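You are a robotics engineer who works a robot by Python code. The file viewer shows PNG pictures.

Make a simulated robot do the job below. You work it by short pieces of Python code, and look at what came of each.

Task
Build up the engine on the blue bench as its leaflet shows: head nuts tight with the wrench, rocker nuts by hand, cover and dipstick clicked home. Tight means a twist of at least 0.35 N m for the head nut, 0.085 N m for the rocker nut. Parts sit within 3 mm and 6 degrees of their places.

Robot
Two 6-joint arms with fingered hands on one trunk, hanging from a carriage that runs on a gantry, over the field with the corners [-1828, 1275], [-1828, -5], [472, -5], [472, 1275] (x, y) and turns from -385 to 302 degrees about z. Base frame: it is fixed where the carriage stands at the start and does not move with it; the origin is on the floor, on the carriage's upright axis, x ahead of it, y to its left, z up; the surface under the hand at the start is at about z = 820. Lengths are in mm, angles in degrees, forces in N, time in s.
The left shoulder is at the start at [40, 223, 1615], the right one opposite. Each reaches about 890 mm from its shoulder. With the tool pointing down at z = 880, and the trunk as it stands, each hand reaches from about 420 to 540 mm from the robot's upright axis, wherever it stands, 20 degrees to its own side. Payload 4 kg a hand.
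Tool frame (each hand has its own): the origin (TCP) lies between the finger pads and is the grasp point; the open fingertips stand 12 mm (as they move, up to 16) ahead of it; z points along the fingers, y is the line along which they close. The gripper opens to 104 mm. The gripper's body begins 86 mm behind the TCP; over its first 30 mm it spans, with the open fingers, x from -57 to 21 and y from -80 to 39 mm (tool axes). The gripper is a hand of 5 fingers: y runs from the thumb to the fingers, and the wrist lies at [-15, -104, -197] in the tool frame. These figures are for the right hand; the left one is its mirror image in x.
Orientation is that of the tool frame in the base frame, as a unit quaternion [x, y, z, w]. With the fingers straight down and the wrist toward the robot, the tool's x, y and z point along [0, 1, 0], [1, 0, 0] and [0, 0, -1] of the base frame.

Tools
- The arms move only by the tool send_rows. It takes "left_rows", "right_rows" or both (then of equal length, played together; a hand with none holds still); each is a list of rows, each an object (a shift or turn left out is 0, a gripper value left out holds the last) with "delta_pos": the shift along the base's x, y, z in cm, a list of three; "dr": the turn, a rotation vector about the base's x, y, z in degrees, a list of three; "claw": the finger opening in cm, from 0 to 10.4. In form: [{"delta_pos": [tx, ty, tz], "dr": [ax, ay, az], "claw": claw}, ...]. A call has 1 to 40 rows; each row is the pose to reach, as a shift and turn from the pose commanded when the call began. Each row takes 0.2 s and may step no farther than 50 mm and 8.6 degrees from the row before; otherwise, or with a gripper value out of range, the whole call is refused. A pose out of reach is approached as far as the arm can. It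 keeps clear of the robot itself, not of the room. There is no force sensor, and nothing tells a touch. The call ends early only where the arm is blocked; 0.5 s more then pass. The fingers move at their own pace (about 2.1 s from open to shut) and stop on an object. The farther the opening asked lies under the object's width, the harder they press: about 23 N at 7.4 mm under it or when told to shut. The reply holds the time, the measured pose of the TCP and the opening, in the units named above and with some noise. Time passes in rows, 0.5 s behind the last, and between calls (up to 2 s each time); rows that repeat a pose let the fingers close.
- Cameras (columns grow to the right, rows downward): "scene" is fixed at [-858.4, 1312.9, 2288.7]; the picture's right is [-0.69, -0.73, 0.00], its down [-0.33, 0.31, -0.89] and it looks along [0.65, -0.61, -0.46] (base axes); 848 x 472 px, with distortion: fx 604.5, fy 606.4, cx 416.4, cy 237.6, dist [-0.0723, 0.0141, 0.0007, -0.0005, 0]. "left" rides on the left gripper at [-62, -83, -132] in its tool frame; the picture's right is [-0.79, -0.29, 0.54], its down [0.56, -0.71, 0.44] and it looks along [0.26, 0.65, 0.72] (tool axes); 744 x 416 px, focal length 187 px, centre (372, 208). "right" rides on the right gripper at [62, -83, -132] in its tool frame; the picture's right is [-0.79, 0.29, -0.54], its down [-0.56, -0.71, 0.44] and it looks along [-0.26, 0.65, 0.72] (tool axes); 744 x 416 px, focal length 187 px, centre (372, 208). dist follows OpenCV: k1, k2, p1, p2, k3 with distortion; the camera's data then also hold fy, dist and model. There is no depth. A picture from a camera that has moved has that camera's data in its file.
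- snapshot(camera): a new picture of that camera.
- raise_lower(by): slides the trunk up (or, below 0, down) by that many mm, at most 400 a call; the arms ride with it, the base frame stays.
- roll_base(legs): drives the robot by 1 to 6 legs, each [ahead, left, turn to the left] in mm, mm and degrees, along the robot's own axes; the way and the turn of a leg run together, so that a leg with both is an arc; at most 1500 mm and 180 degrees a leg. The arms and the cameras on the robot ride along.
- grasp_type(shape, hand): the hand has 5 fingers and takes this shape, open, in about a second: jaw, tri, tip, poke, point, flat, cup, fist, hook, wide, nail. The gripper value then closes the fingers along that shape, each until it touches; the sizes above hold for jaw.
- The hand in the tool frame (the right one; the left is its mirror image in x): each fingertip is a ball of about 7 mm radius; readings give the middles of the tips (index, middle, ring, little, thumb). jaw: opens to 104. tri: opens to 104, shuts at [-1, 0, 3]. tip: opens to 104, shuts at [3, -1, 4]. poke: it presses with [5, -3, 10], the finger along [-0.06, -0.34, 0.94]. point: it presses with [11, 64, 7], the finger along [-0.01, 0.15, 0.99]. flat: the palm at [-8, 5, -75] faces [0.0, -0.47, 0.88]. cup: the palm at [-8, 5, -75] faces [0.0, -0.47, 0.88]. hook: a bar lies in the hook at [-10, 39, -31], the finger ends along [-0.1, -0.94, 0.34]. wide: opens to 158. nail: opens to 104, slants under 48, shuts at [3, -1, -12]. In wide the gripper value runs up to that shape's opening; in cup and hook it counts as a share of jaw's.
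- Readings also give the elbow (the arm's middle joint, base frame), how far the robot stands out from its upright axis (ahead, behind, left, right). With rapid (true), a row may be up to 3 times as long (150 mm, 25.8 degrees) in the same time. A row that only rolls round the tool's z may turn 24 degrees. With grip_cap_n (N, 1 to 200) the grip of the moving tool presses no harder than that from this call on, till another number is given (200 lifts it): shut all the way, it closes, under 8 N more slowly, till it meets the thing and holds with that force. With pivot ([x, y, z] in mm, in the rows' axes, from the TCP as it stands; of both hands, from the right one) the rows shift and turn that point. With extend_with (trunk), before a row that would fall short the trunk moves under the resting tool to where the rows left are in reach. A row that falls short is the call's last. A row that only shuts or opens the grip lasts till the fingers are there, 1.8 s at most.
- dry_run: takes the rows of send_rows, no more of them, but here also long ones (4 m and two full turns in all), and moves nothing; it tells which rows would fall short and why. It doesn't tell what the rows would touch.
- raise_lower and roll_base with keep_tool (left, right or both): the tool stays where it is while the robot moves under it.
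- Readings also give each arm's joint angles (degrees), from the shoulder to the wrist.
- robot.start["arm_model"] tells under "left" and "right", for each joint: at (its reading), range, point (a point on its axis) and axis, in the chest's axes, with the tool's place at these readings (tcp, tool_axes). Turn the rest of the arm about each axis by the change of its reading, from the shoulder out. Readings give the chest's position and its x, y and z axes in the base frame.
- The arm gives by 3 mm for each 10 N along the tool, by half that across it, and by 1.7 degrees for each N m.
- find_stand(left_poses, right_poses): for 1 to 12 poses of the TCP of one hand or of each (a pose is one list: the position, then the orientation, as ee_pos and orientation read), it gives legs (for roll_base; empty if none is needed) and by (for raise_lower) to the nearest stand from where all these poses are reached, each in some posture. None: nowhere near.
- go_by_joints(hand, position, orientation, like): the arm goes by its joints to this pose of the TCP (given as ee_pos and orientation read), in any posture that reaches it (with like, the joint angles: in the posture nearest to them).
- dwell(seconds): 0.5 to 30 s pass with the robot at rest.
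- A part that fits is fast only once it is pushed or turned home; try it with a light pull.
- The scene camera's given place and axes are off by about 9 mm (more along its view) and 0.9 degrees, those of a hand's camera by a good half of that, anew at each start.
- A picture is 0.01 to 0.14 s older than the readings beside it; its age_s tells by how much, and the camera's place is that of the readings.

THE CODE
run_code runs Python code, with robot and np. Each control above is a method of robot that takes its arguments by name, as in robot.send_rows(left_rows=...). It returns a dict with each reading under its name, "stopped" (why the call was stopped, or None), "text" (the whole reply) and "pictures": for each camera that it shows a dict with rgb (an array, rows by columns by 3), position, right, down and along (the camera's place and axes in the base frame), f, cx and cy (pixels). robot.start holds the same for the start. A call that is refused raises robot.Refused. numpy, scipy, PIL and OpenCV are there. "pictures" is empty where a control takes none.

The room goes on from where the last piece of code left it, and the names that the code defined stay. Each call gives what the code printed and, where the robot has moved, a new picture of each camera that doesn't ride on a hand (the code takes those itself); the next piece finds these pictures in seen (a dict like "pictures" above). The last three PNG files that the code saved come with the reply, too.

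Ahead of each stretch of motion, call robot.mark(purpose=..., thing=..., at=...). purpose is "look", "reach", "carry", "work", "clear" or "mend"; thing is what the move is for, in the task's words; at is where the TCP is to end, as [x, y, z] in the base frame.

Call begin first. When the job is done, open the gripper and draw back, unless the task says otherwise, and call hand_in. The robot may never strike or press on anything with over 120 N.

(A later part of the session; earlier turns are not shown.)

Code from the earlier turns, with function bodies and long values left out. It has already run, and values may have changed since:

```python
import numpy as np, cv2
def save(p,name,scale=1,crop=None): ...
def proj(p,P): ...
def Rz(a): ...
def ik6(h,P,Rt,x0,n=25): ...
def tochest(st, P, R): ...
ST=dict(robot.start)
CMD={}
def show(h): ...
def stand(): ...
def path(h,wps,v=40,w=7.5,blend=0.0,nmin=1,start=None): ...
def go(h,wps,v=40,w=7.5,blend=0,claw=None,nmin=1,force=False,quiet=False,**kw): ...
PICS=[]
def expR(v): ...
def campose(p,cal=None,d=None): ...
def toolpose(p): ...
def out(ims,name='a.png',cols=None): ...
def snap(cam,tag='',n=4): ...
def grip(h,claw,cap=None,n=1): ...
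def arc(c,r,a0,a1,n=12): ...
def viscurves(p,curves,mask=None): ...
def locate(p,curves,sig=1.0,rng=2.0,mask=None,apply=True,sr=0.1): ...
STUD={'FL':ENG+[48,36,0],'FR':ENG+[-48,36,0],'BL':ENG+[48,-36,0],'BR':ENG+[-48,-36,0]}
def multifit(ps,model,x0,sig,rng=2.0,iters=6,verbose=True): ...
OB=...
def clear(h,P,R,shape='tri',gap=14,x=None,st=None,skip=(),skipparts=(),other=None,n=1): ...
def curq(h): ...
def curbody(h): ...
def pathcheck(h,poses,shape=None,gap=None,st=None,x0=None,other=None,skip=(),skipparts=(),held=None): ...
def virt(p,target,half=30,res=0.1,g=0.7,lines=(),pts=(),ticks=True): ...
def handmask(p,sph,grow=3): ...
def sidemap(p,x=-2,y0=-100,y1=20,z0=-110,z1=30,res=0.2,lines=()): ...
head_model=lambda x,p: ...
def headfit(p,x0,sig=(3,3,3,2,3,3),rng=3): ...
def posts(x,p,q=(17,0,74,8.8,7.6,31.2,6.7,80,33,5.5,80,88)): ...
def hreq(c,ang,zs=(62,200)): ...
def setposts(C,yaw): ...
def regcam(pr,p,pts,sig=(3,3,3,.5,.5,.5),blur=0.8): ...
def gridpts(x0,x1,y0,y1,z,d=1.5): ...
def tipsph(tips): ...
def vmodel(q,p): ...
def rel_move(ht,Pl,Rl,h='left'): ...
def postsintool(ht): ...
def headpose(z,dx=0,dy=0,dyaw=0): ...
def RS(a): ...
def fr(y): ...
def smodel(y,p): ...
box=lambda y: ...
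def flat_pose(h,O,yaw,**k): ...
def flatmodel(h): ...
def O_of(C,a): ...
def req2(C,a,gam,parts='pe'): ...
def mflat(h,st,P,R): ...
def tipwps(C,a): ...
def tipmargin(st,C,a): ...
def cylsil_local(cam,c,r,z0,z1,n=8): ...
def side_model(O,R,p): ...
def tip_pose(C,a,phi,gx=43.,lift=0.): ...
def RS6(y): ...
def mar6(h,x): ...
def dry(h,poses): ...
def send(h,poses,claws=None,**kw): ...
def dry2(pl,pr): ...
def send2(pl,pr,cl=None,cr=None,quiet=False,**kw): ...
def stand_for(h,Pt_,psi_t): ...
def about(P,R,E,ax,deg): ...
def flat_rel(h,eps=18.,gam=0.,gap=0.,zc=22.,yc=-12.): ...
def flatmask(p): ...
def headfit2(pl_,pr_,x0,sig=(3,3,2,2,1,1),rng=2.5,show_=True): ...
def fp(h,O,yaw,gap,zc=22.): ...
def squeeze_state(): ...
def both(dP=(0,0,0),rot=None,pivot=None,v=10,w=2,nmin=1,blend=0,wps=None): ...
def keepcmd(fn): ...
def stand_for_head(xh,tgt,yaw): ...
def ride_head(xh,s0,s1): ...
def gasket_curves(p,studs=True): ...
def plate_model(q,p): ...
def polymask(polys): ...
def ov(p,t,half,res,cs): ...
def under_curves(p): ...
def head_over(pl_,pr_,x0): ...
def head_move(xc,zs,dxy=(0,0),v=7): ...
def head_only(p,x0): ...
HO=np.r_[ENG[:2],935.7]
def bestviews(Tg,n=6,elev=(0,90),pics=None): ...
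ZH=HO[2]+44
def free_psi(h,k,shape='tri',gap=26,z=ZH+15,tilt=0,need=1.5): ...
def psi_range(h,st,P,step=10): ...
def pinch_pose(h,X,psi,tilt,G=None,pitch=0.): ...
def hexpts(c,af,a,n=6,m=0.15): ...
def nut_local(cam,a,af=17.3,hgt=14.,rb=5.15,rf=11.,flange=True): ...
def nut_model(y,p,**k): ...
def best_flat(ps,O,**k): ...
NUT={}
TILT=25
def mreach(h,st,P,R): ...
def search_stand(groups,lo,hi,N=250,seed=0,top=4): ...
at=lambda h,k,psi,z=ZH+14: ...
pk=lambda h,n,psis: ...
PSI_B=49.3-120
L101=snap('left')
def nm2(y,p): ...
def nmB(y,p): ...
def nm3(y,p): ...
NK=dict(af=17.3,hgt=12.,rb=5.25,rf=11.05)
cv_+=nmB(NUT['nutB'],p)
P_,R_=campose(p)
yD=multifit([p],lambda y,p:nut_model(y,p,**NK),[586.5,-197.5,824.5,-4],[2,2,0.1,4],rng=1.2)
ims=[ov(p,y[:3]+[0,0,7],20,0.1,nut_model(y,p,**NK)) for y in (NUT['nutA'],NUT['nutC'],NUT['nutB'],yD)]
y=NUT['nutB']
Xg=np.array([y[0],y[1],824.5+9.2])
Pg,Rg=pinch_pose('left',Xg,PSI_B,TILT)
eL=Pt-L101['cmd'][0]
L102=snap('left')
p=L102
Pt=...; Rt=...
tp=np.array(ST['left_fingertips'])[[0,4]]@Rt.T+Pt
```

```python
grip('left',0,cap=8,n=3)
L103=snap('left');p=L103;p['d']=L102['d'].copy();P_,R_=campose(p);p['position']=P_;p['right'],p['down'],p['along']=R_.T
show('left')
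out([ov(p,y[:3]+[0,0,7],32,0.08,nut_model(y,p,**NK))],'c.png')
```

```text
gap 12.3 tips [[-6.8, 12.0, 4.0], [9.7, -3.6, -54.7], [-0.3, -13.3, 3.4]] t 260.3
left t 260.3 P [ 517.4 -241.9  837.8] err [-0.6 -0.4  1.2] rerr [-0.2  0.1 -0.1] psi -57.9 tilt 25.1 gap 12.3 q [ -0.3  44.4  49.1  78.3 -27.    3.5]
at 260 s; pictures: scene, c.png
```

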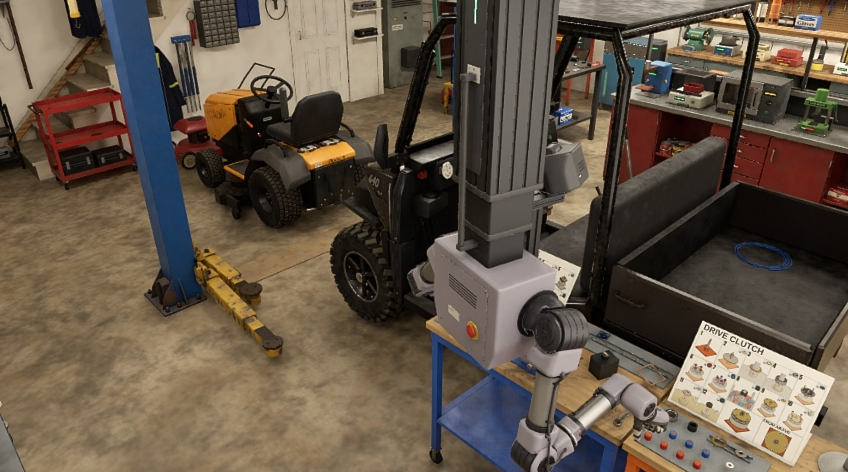

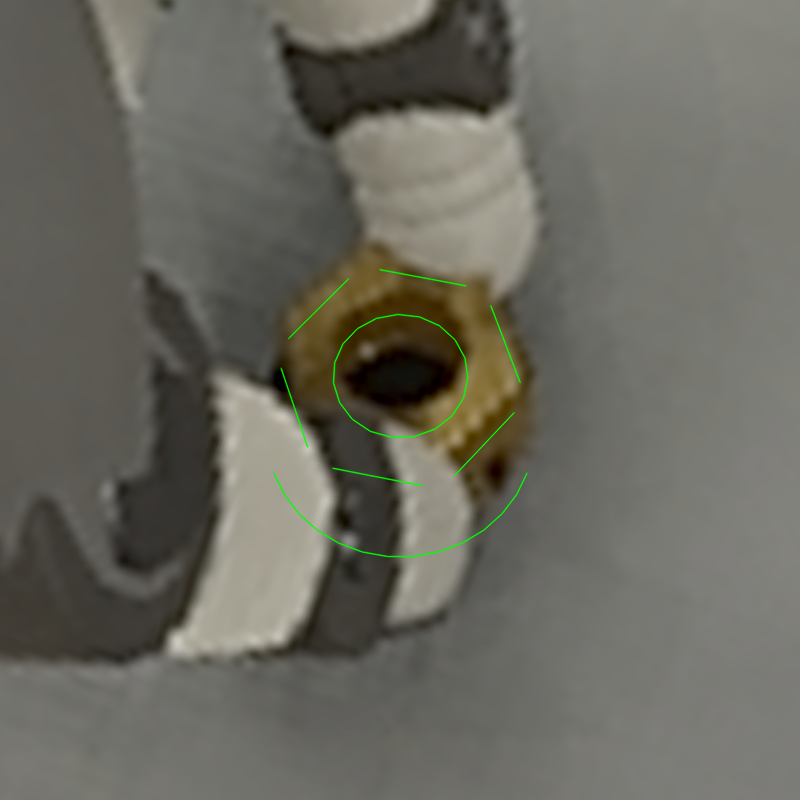

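```python
def scan(h,st,X,psis,tilt,gap=26,x0=None,skip=(),shape='tip',pitch=0):
    x=curq(h) if x0 is None else x0;o=[]
    P,R=pinch_pose(h,X,psis[0],tilt,pitch=pitch);m,x=mreach(h,st,P,R)
    for ps in psis:
        P,R=pinch_pose(h,X,ps,tilt,pitch=pitch);x,e=ik6(h,*tochest(st,P,R),x,40)
        c=clear(h,P,R,shape,gap,x=x,st=st,skip=skip)
        print(ps,'e %.1f m %.0f'%(e,mar6(h,x)),np.round(x),c)
print(list(OB.keys()))
scan('left',stand(),np.r_[STUD['FL'][:2],ZH+9.2],list(range(-60,31,15)),25,skip=('studFL','head'))
print()
scan('left',stand(),np.r_[STUD['FL'][:2],ZH+9.2],list(range(-60,-166,-15)),25,skip=('studFL','head'))
print()
scan('left',stand(),np.r_[STUD['BL'][:2],ZH+9.2],list(range(-40,-151,-10)),25,skip=('studBL','head'))
```

```text
['table', 'plate', 'block', 'shaft', 'tube', 'cover', 'holder', 'rods', 'tray', 'backtray', 'leaf', 'leafback', 'leaf2', 'bed', 'studFL', 'studFR', 'studBL', 'studBR', 'rails', 'guide', 'knob', 'head', 'plat', 'valveL', 'pedL', 'rstudL', 'valveR', 'pedR', 'rstudR', 'plug', 'nutC', 'nutA', 'nutB', 'nutD', 'blk1', 'blk2', 'rk1', 'rk2', 'dip']
-60 e 0.0 m 13 [-15.   1. 119. -15. -69.  67.] (25.1, 'plat', 'indextip')
-45 e 0.0 m 5 [-13.  -6. 115. -29. -71.  79.] (23.6, 'plug', 'thumbtip')
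-30 e 0.0 m -0 [-10. -12. 111. -41. -75.  92.] (17.6, 'plug', 'thumb')
-15 e 0.0 m -3 [ -6. -15. 106. -50. -82. 106.] (9.0, 'plug', 'thumb')
0 e 0.0 m -5 [ -1. -16. 100. -54. -91. 119.] (0.1, 'plug', 'thumb')
15 e 0.0 m -5 [   4.  -16.   93.  -55. -101.  133.] (-5.0, 'plug', 'thumb')
30 e 0.0 m -3 [  10.  -15.   87.  -52. -110.  147.] (-1.6, 'plug', 'thumb')

-60 e 0.0 m 13 [-15.   1. 119. -15. -69.  67.] (25.1, 'plat', 'indextip')
-75 e 0.0 m 22 [-16.  10. 120.   0. -66.  56.] (19.6, 'plat', 'indextip')
-90 e 0.0 m 24 [-16.  19. 120.  16. -64.  45.] (14.1, 'plat', 'indextip')
-105 e 0.0 m 26 [-14.  27. 118.  32. -63.  32.] (9.2, 'plat', 'indextip')
-120 e 0.0 m 29 [-10.  32. 115.  47. -65.  16.] (5.4, 'plat', 'indextip')
-135 e 0.0 m 35 [ -5.  33. 109.  59. -72.  -1.] (-1.3, 'valveL', 'index')
-150 e 0.0 m 33 [  2.  32. 103.  65. -82. -16.] (-4.6, 'valveL', 'index')
-165 e 0.0 m 21 [  9.  28.  96.  67. -94. -30.] (-1.6, 'valveL', 'index')

-40 e 0.0 m 8 [ -0.  -3. 103. -30. -74.  85.] (-4.1, 'valveL', 'thumb')
-50 e 0.0 m 12 [ -2.   0. 106. -21. -72.  76.] (-2.2, 'valveL', 'thumb')
-60 e 0.0 m 16 [ -3.   5. 108. -12. -69.  67.] (1.6, 'valveL', 'thumb')
-70 e 0.0 m 21 [ -4.   9. 109.  -2. -68.  59.] (5.2, 'plat', 'thumbtip')
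-80 e 0.0 m 25 [ -4.  14. 109.   9. -67.  50.] (8.2, 'plat', 'thumbtip')
-90 e 0.0 m 30 [ -3.  18. 108.  19. -66.  41.] (11.5, 'plat', 'thumbtip')
-100 e 0.0 m 34 [ -2.  22. 107.  30. -66.  31.] (9.6, 'plat', 'indextip')
-110 e 0.0 m 37 [  1.  25. 104.  40. -67.  20.] (6.0, 'plat', 'indextip')
-120 e 0.0 m 39 [  4.  27. 101.  48. -70.   9.] (2.7, 'plat', 'indextip')
-130 e 0.0 m 40 [  8.  28.  96.  55. -75.  -2.] (-0.2, 'plat', 'indextip')
-140 e 0.0 m 34 [ 12.  28.  91.  59. -81. -13.] (-2.6, 'plat', 'indextip')
-150 e 0.0 m 28 [ 17.  26.  86.  61. -87. -24.] (-4.1, 'plat', 'indextip')
at 260 s; pictures: none, as the robot has not moved
```

```python
OB.pop('nutB',None)
XFL=np.r_[STUD['FL'][:2],0.]
P0,R0=CMD['left']
P1,R1=pinch_pose('left',XFL+[0,0,995.5+9.2+9],-48,TILT)
robot.mark(purpose='carry',thing='head nut',at=[float(v) for v in P1-[0,0,20]])
held=np.array([[-3,-1,5,12.]])
Pm,Rm_=pinch_pose('left',[300,-205,1035],-56,TILT)
ps_=path('left',[(P0+[0,0,20],R0)],v=10)[:-1]
ps_=path('left',[(P0+[0,0,60],R0),(Pm,Rm_),(P1+[15,0,20],R1),(P1,R1)],v=36,blend=14)
ps_=[(P0+[0,0,6],R0)]+ps_
print(pathcheck('left',ps_,'tip',12,held=held,skip=('tray','table','studFL'),other=curbody('right')),len(ps_))
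for P,R in ps_: print(P)
```

```text
{'margin': 6.1, 'clear': (19.6, 'nutD', 'little', 0), 'jump': 24, 'n': 15, 'x': array([-11.9,  -5.4, 120. , -26.2, -75.1,  73.7])} 15
[ 518.  -241.5  842.6]
[ 518.  -241.5  854.8]
[ 516.6 -241.3  891.2]
[ 490.2 -236.5  914.8]
[ 460.  -231.   934.6]
[ 429.8 -225.6  954.3]
[ 399.6 -220.1  974.1]
[ 369.3 -214.7  993.9]
[ 339.1 -209.2 1013.7]
[ 308.6 -203.9 1032.9]
[ 272.6 -201.8 1036.5]
[ 236.1 -200.5 1036.1]
[ 199.6 -199.3 1035.7]
[ 175.2 -198.7 1025.7]
[ 167.5 -198.7 1015.5]
at 260 s; pictures: none, as the robot has not moved
```

```python
send('left',ps_);show('left');print(np.array(ST['left_fingertips'])[[0,4]])
L104=snap('left');p=L104
save(p,'a.png',2)
Pt,Rt=toolpose(p);c=Pt+Rt@np.array([-3,-1,3.5])
out([virt(p,c-[0,0,8],half=40,res=0.08)],'c.png')
```

```text
left t 263.8 P [ 167.3 -200.8 1013.5] err [-0.2 -2.1 -2. ] rerr [0.2 0.2 0.1] psi -34.8 tilt 25.0 gap 11.6 q [-11.7  -5.3 119.9 -25.9 -75.5  73.8]
[[ -5.8  12.7   6. ]
 [ -1.  -14.6   2.8]]
at 264 s; pictures: scene, a.png, c.png
```

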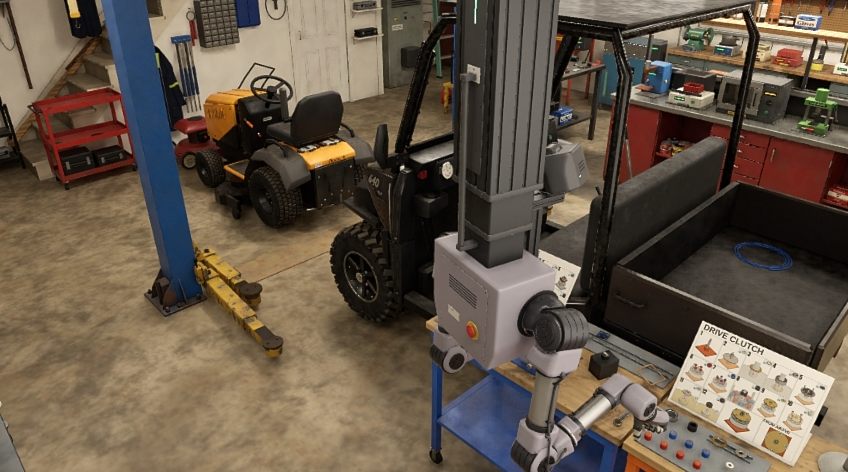

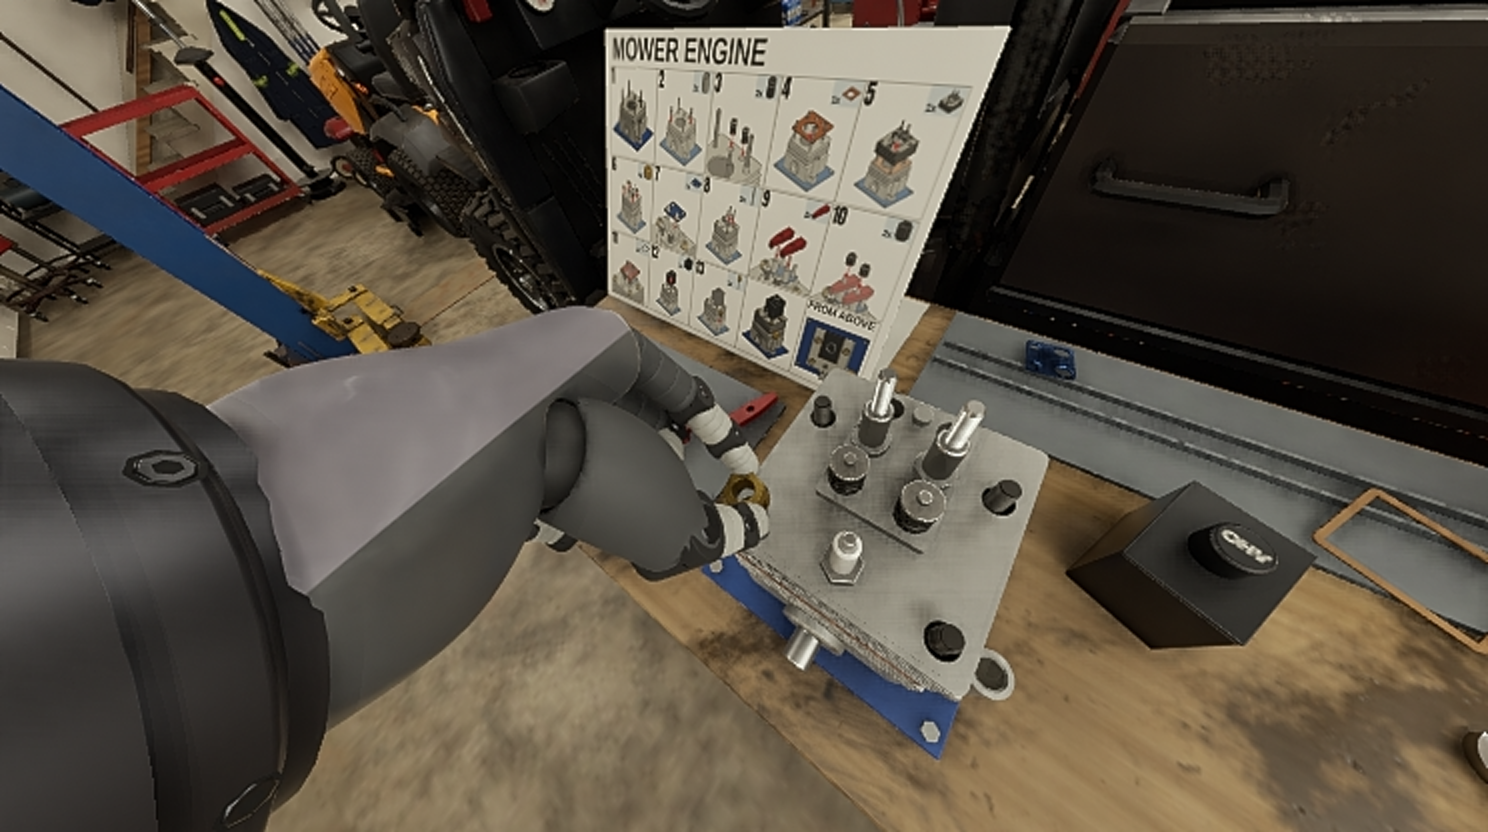

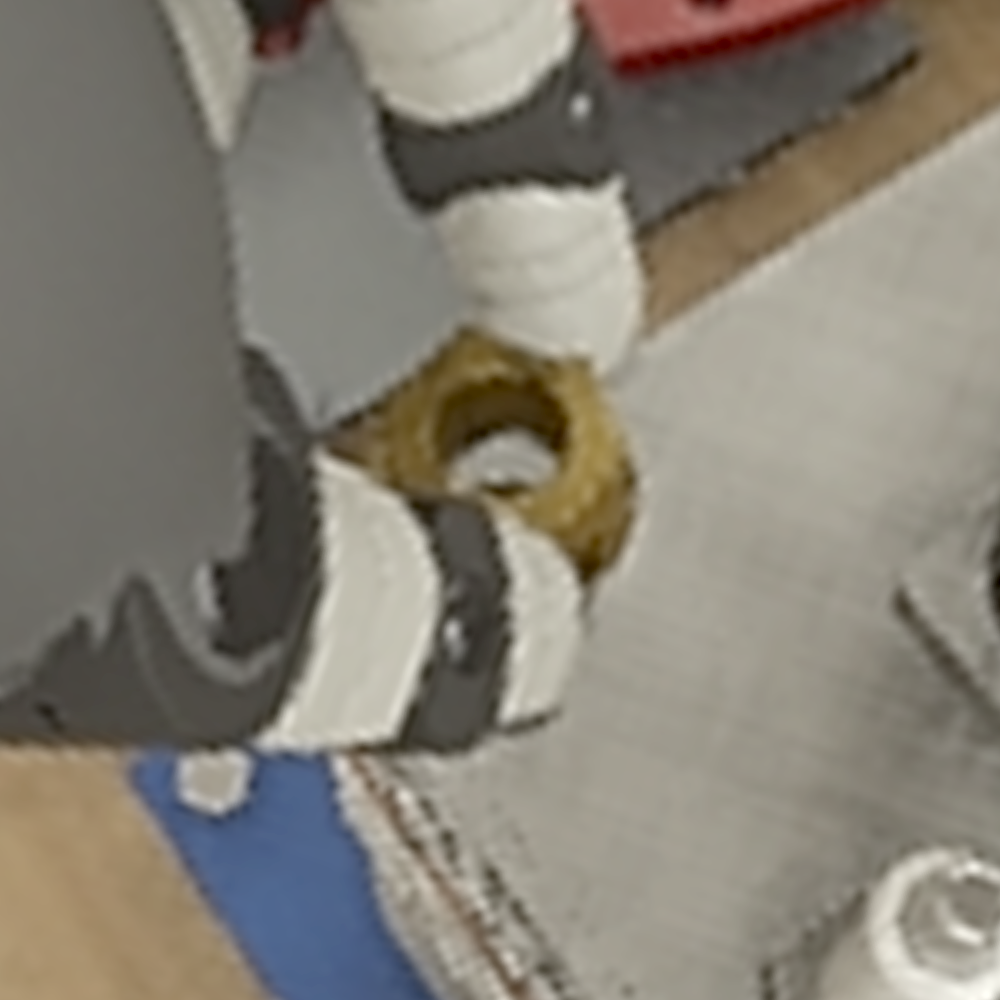

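```python
p=L104
def tipmask(p,grow=2):
    return handmask(p,np.vstack([tipsph(p['tips']),[[-3,-1,5,12]]]),grow)
m=tipmask(p)
cs=head_model(np.r_[HO,0,0,0],p)
Pt,Rt=locate(p,cs,sig=1.5,rng=2.0,mask=m,sr=0.2)
out([ov(p,HO+[0,-10,50],90,0.18,viscurves(p,head_model(np.r_[HO,0,0,0],p),m))],'a.png')
```

```text
fit [ 1.48  0.38 -0.26 -0.1   0.03 -0.06] sd [0.27 0.46 0.35 0.14 0.07 0.06] n 165 / 187 med 0.2
tool by camera [ 167.4 -197.9 1014.7] minus reading [0.1 2.9 1.2] minus cmd [-0.1  0.8 -0.8]
at 264 s; pictures: a.png
```

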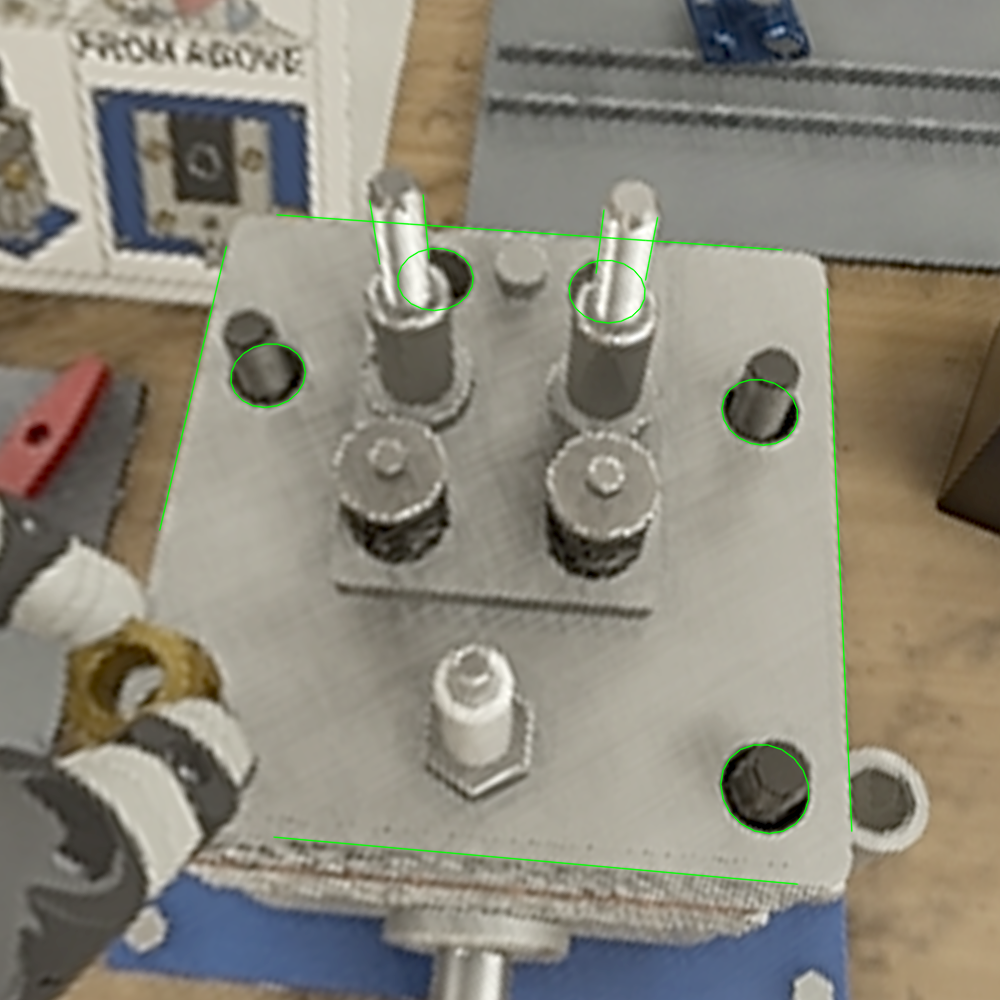

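```python
def nut6(x,p,af=17.3,hgt=12.,rb=5.25,rf=11.05,flange=True,low=True):
    """x: centre of the top face, tilt about x and y, flat direction"""
    Rm=expR([x[3],x[4],0]);O=np.array(x[:3])-Rm@[0,0,hgt];cam=Rm.T@(p['position']-O);az=np.degrees(np.arctan2(cam[1],cam[0]))
    cs=[arc([0,0,hgt],rb,0,360,24)]+hexpts([0,0,hgt],af,x[5],n=5)
    if low: cs.append(arc([0,0,0],rb,az+180-55,az+180+55,14))
    if flange: cs+=[arc([0,0,1.0],rf,az+60,az+105,8),arc([0,0,1.0],rf,az-105,az-60,8)]
    return [(O+c@Rm.T,0) for c in cs]
p=L104
tp=p['tips'][[0,4]]@Rt.T+Pt;c=tp.mean(0);print(tp,c)
x0=np.r_[c+[0,0,2.8],0,0,-48-5+120]
im=virt(p,c,half=20,res=0.04,lines=[q for q,_ in nut6(x0,p)]);out([im],'a.png')
```

```text
[[ 172.8 -211.4 1010.4]
 [ 154.3 -190.8 1014. ]] [ 163.6 -201.1 1012.2]
at 264 s; pictures: a.png
```

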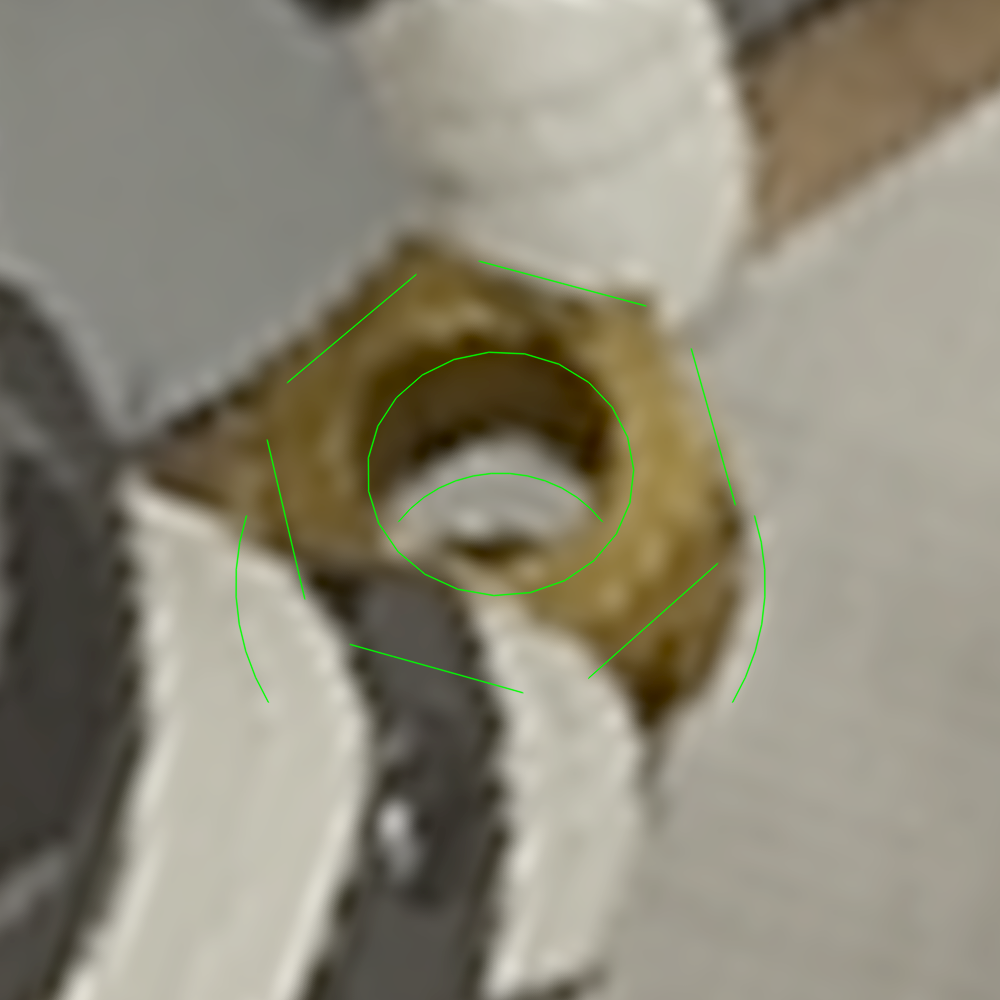

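```python
def vmask(p,polys):
    """mask that blanks polygons given in the last virtual picture"""
    V=p['V'];m=np.ones((416,744),np.uint8)*255
    for pl_ in polys:
        pl_=np.array(pl_,float);D=V['along']+((pl_[:,0:1]-V['cx'])*V['right']+(pl_[:,1:2]-V['cy'])*V['down'])/V['f']
        cv2.fillPoly(m,[np.round(proj(p,p['position']+D*100)*16).astype(np.int32)],0,cv2.LINE_8,4)
    return m
THUMBMASK=vmask(p,[[(0,250),(120,440),(300,530),(440,540),(560,590),(660,700),(700,1000),(0,1000)]])
p['mask']=THUMBMASK
x1=x0.copy();x1[:3]+=p['V']['right']*(-0.6)+p['V']['down']*(-0.7)
xn=multifit([p],nut6,x1,[2,2,1,8,8,6],rng=1.3)
im=virt(p,c,half=20,res=0.05,lines=[q for q,_ in nut6(xn,p)])
q=L103;q['mask']=THUMBMASK
xq=multifit([q],nut6,np.r_[NUT['nutB'][:3]+[0.3,-1.2,12],0,0,45],[2,2,1,8,8,6],rng=1.3)
im2=virt(q,xq[:3]-[0,0,3],half=20,res=0.05,lines=[u for u,_ in nut6(xq,q)])
out([im,im2],'a.png')
Rn=expR([xn[3],xn[4],0]);foot=xn[:3]-Rn@[0,0,12];print('foot',foot,'axis',Rn[:,2])
```

```text
fit [ 165.04 -201.23 1014.71   -0.77    0.58   68.64] sd [0.3  0.24 0.77 0.77 0.75 2.43] med [0.18]
fit [ 515.07 -244.51  836.13   -2.11   -0.53   44.96] sd [0.19 0.33 0.79 0.8  0.69 2.16] med [0.13]
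foot [ 164.9 -201.4 1002.7] axis [0. 0. 1.]
at 264 s; pictures: a.png
```

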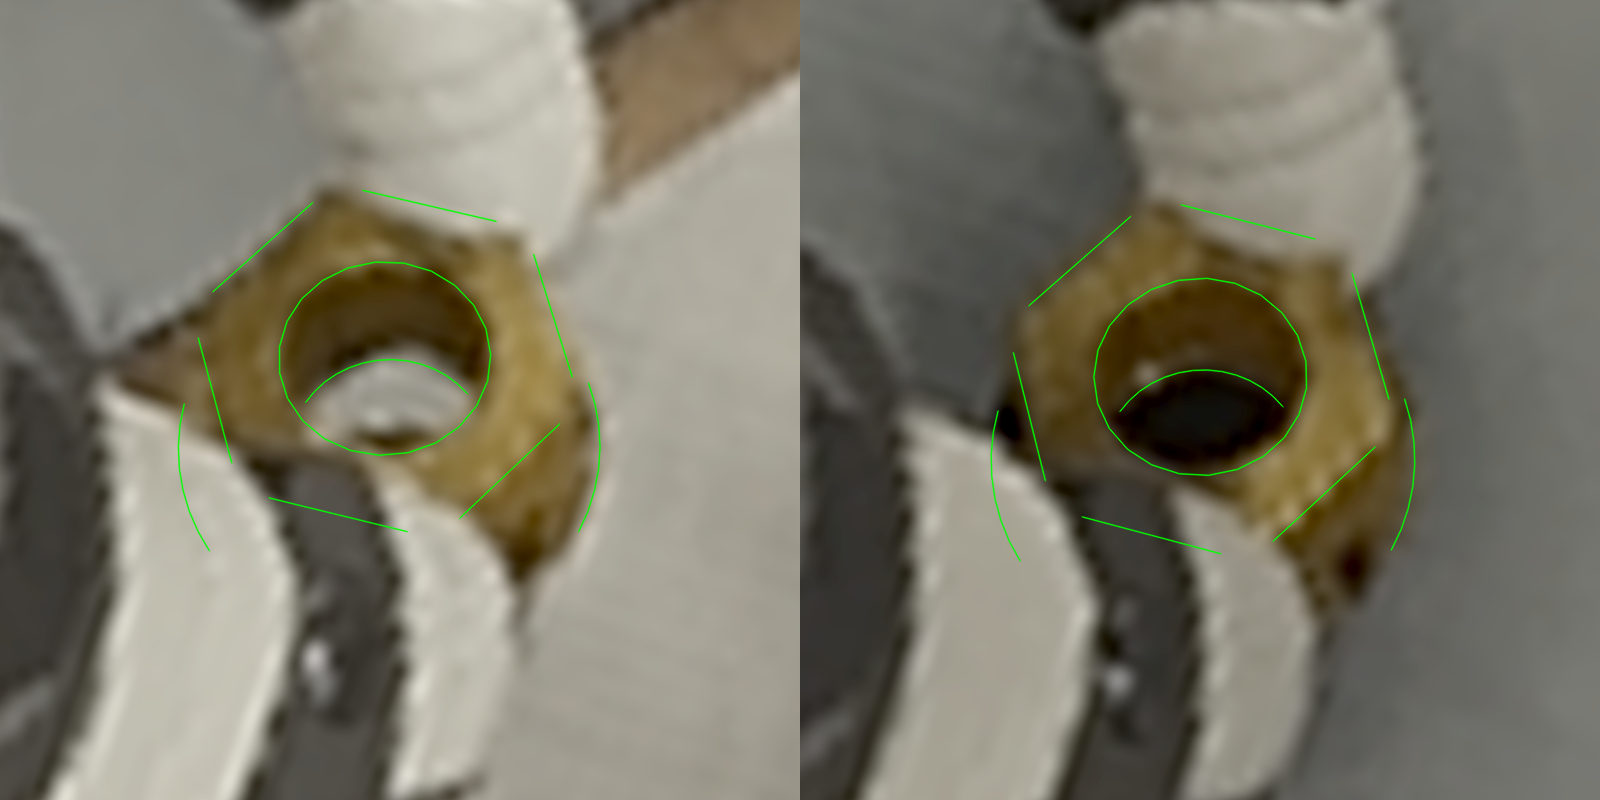

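```python
NIH=dict(top=Rt.T@(xn[:3]-Pt),R=Rt.T@Rn@Rz(xn[5]));print(NIH['top'])
P0,R0=CMD['left'];d=np.r_[STUD['FL'][:2]-foot[:2],0]
send('left',[(P0+d+[0,0,-2],R0),(P0+d+[0,0,-5],R0),(P0+d+[0,0,-7.5],R0),(P0+d+[0,0,-9.5],R0),(P0+d+[0,0,-11],R0)]);show('left')
def look_nut(h,x0=None,stud=None,fit=True,mask=None):
    p=snap(h);m=tipmask(p)
    Pt,Rt=locate(p,head_model(np.r_[HO,0,0,0],p),sig=1.5,rng=2.0,mask=m,sr=0.15)
    if x0 is None:
        Rn=Rt@NIH['R'];z=Rn[:,2];x0=np.r_[Pt+Rt@NIH['top'],-np.degrees(z[1]),np.degrees(z[0]),np.degrees(np.arctan2(Rn[1,0],Rn[0,0]))]
    p['mask']=mask;print('guess',x0)
    x=multifit([p],lambda x,p:nut6(x,p,low=False),x0,[1.5,1.5,0.7,2,2,6],rng=1.3) if fit else x0
    L=[q for q,_ in nut6(x,p)]
    if stud: L+=[(arc(np.r_[STUD[stud][:2],995.5],4.5,0,360,24),(255,0,0)),(arc(np.r_[STUD[stud][:2],ZH],7.3,0,360,24),(0,128,255))]
    out([virt(p,x[:3]-[0,0,5],half=24,res=0.06,lines=L),virt(p,x[:3]-[0,0,5],half=24,res=0.06)],'a.png')
    return p,x
L105,x=look_nut('left',stud='FL',mask=THUMBMASK)
```

```text
[-3.8  0.   1.7]
left t 265.1 P [ 167.3 -198.8 1004.1] err [ 0.6 -0.1 -0.4] rerr [0.3 0.3 0.1] psi -34.8 tilt 25.1 gap 12.2 q [-12.2  -5.1 118.3 -26.  -73.5  74.8]
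fit [ 0.72  1.91  0.27 -0.09  0.01 -0.15] sd [0.25 0.36 0.3  0.12 0.07 0.06] n 166 / 186 med 0.21
tool by camera [ 167.1 -198.3 1004. ] minus reading [-0.2  0.5 -0.1] minus cmd [ 0.4  0.5 -0.5]
guess [ 164.7 -201.6 1004.    -0.6    0.7   68.6]
fit [ 165.42 -201.67 1003.98    0.52   -0.16   71.72] sd [0.23 0.19 0.61 1.16 1.14 2.38] med [0.14]
at 265 s; pictures: scene, a.png
```

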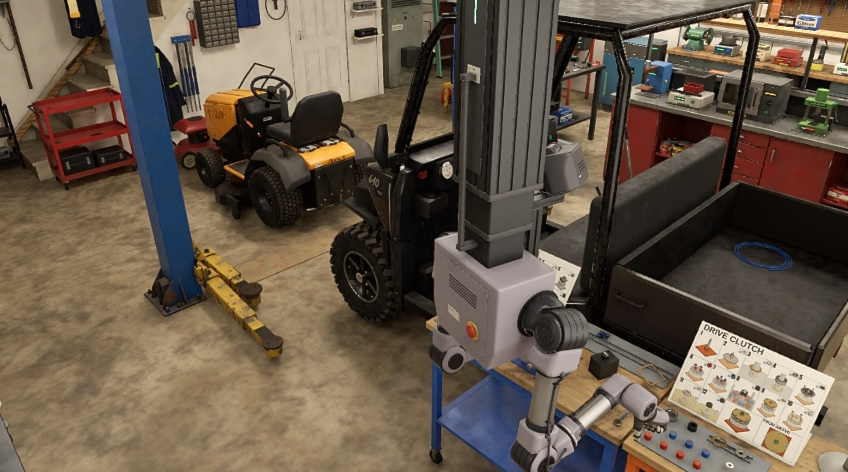

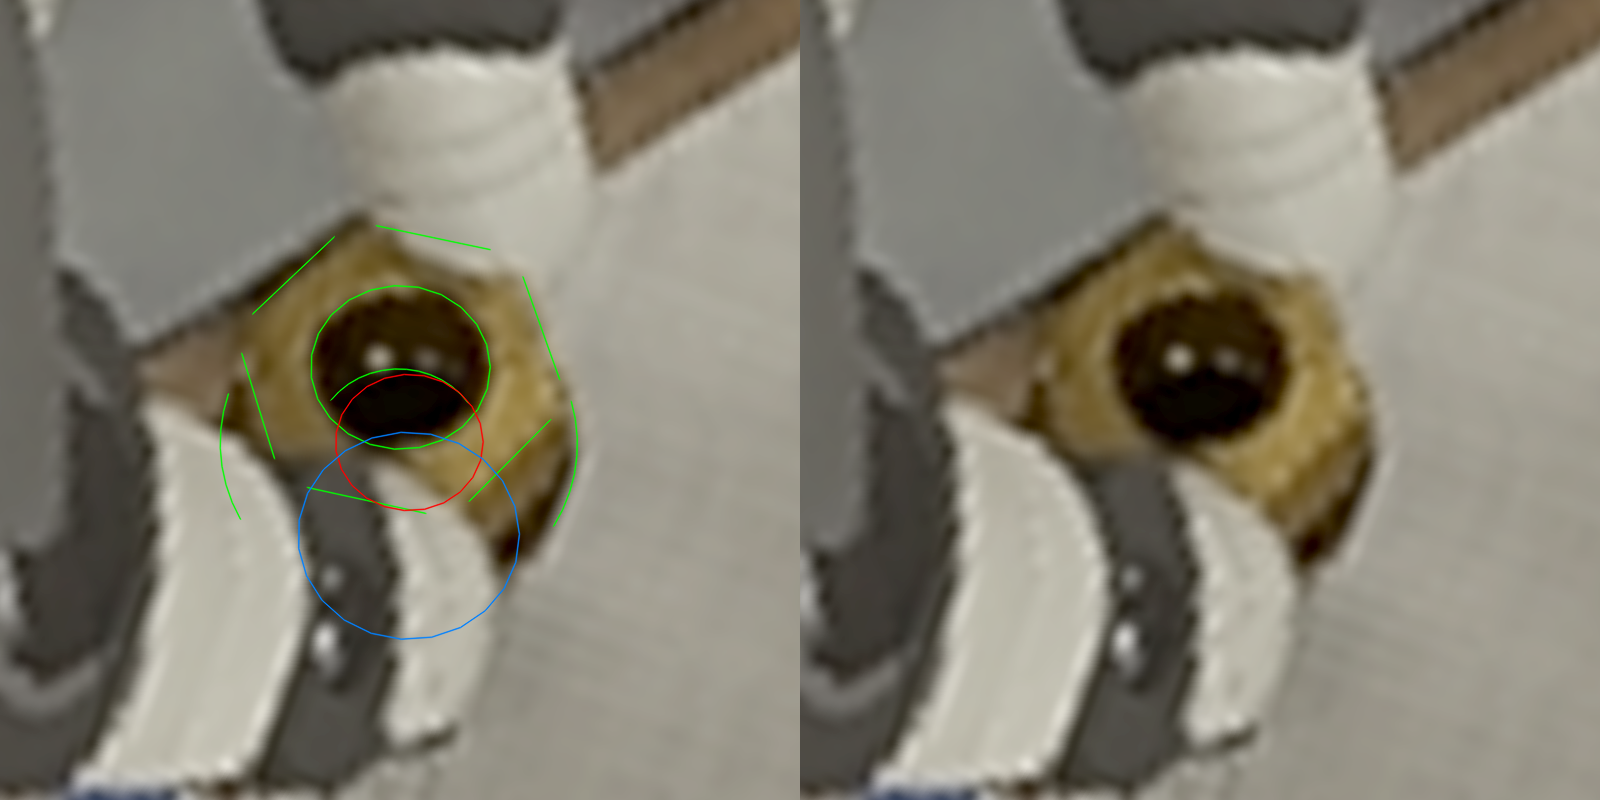

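```python
P0,R0=CMD['left']
send('left',[(P0+[-0.4,0,-1.5],R0),(P0+[-0.4,0,-3],R0),(P0+[-0.4,0,-4],R0)]);show('left')
L106,x=look_nut('left',stud='FL',mask=THUMBMASK)
```

```text
left t 266.0 P [ 166.4 -199.8 1000.3] err [ 0.1 -1.1 -0.2] rerr [0.3 0.3 0.1] psi -34.8 tilt 25.1 gap 12.2 q [-12.3  -5.  117.6 -26.  -72.8  75.2]
fit [ 0.89  1.12 -0.05 -0.06  0.08 -0.13] sd [0.22 0.36 0.3  0.12 0.06 0.06] n 168 / 186 med 0.22
tool by camera [ 167.  -198.4  999.7] minus reading [ 0.6  1.4 -0.6] minus cmd [ 0.7  0.3 -0.9]
guess [ 164.5 -201.8  999.7   -0.7    0.6   68.6]
fit [ 165.28 -201.83  999.63    0.52   -0.36   71.37] sd [0.24 0.19 0.61 1.15 1.13 2.49] med [0.13]
at 266 s; pictures: scene, a.png
```

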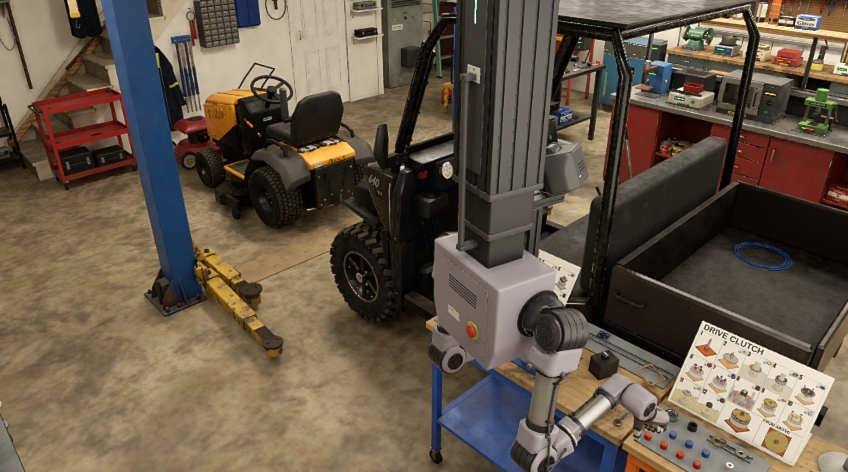

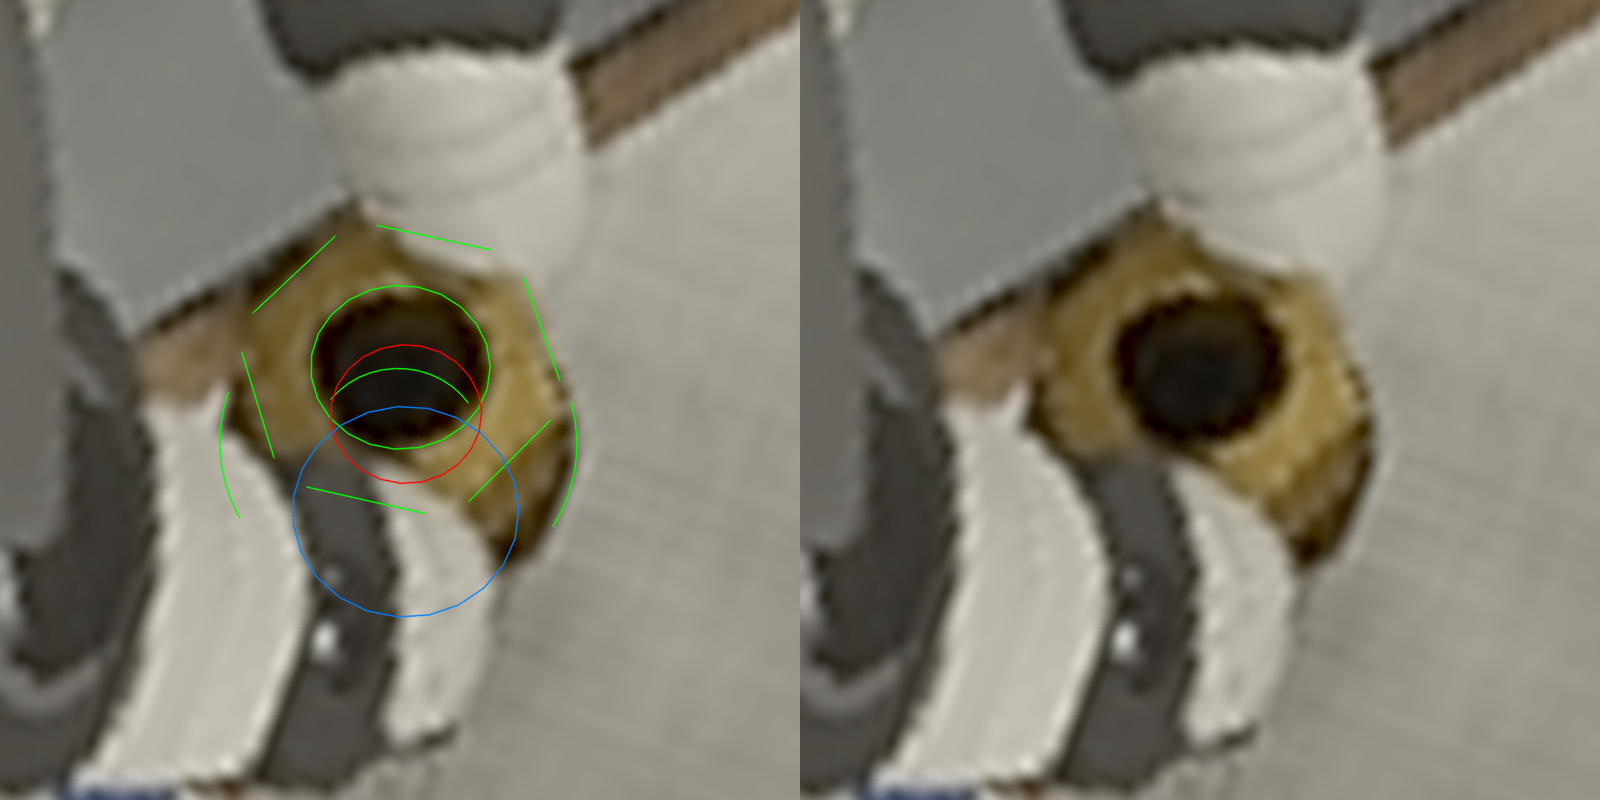

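```python
P0,R0=CMD['left']
send('left',[(P0+[-0.3,0,-2],R0),(P0+[-0.3,0,-3.7],R0),(P0+[-0.3,0,-5],R0)]);show('left')
L107,x=look_nut('left',stud='FL',mask=THUMBMASK)
```

```text
left t 267.1 P [ 167.  -197.9  997.3] err [1.  0.8 1.8] rerr [0.2 0.3 0.1] psi -34.8 tilt 25.1 gap 11.9 q [-12.6  -5.1 117.1 -26.2 -72.   75.6]
fit [ 0.26  1.73  0.69 -0.03  0.02 -0.16] sd [0.22 0.35 0.3  0.12 0.06 0.06] n 169 / 186 med 0.27
tool by camera [ 167.1 -198.3  996.8] minus reading [ 0.1 -0.4 -0.5] minus cmd [1.1 0.4 1.3]
guess [ 164.7 -201.6  996.8   -0.8    0.6   68.6]
fit [ 165.27 -201.54  996.85   -0.51   -0.91   68.35] sd [0.24 0.19 0.61 1.18 1.14 2.27] med [0.14]
at 267 s; pictures: scene, a.png
```

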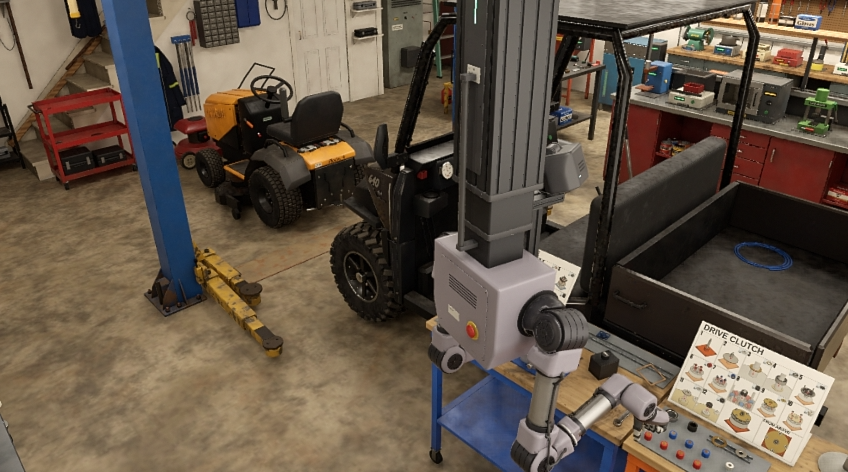

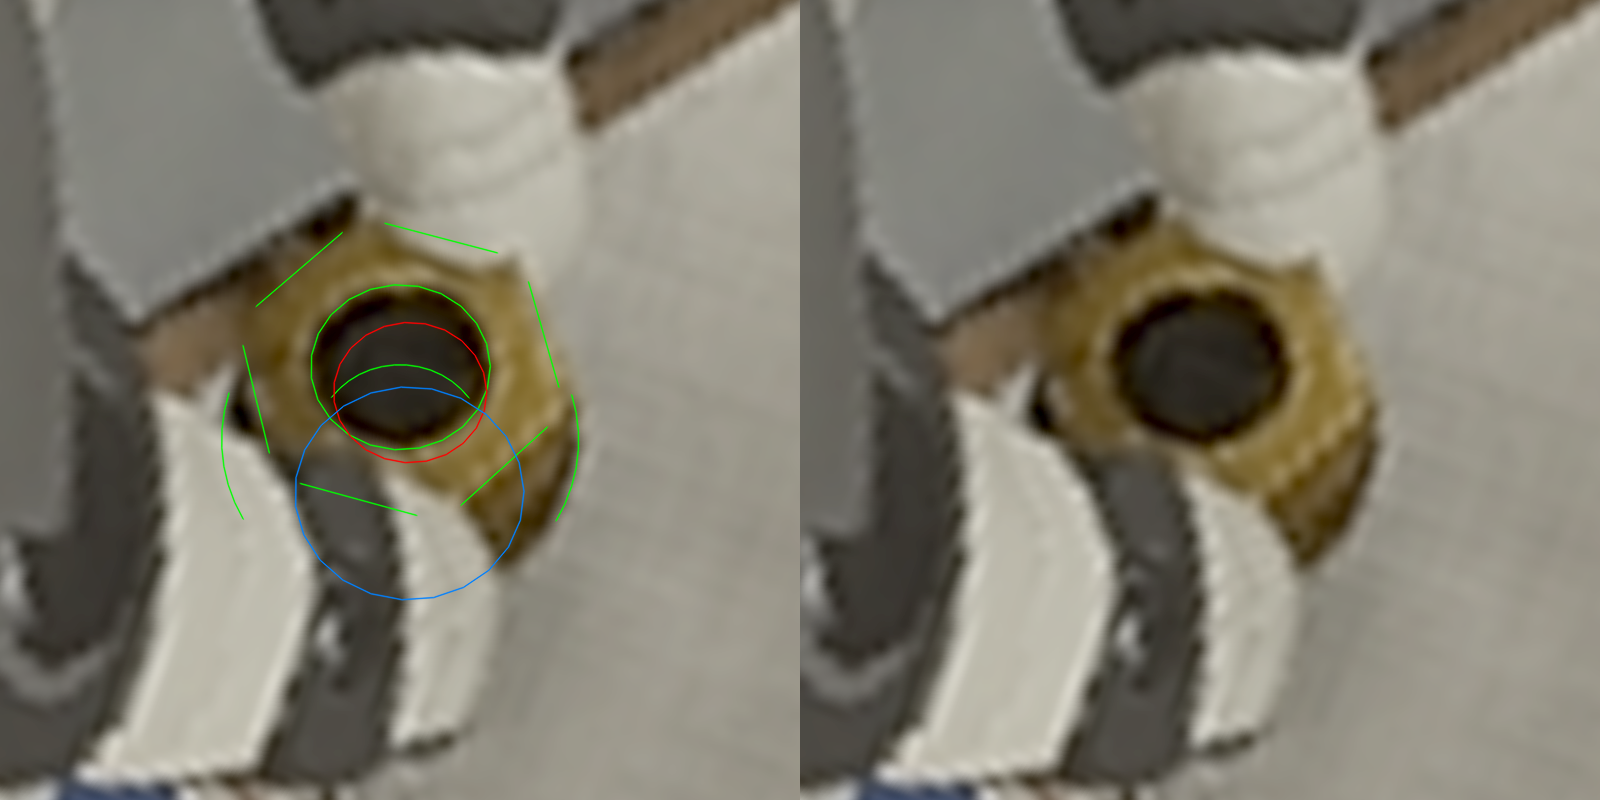

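```python
def ease(n):
    v=np.ones(n)
    if n>=3: v[0]=0.55;v[-1]=0.55
    return np.cumsum(v)/v.sum()
def swing(P,R,ax,deg,dz=0.,step=8.4,n=None):
    n=n or max(1,int(np.ceil(abs(deg)/step+0.9)));o=[];A=np.r_[ax[:2],0.]
    for s in ease(n):
        Q=Rz(deg*s);o.append((A+Q@(P-A)+[0,0,dz*s],Q@R))
    return o
Pt,Rt=toolpose(L107);ntop=Rt.T@(x[:3]-Pt);print(ntop)
P0,R0=CMD['left'];AX=P0+R0@ntop+[0.4,0,0];print(AX)
robot.mark(purpose='work',thing='head nut',at=[float(v) for v in P0])
ps_=swing(P0,R0,AX,-70,0.5)
print(pathcheck('left',ps_,'tip',12,skip=('studFL','head')))
send('left',ps_);show('left')
L108,x=look_nut('left',stud='FL',mask=THUMBMASK)
```

```text
[-3.4  0.5  1.4]
[ 164.6 -202.   995.6]
{'margin': 8.2, 'clear': (10.9, 'valveL', 'index', 9), 'jump': 8, 'n': 10, 'x': array([-11.3,  32. , 116.2,  45.9, -64.8,  19.1])}
left t 269.6 P [ 167.2 -202.6  997.1] err [-0.9 -0.4  1.1] rerr [-0.1 -0.2  0.2] psi -104.8 tilt 24.8 gap 12.9 q [-11.1  31.7 116.2  45.3 -65.2  19.2]
fit [ 2.34  0.54 -0.98  0.07 -0.01 -0.15] sd [0.33 0.36 0.5  0.11 0.11 0.09] n 128 / 142 med 0.19
tool by camera [ 168.5 -202.5  996.2] minus reading [ 1.3  0.1 -0.9] minus cmd [ 0.3 -0.4  0.2]
guess [ 164.5 -201.4  996.2    0.2    0.7   -1.4]
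fit [ 164.74 -202.18  996.12   -0.37   -0.22    2.3 ] sd [0.11 0.28 0.61 1.37 0.94 2.51] med [0.11]
at 270 s; pictures: scene, a.png
```

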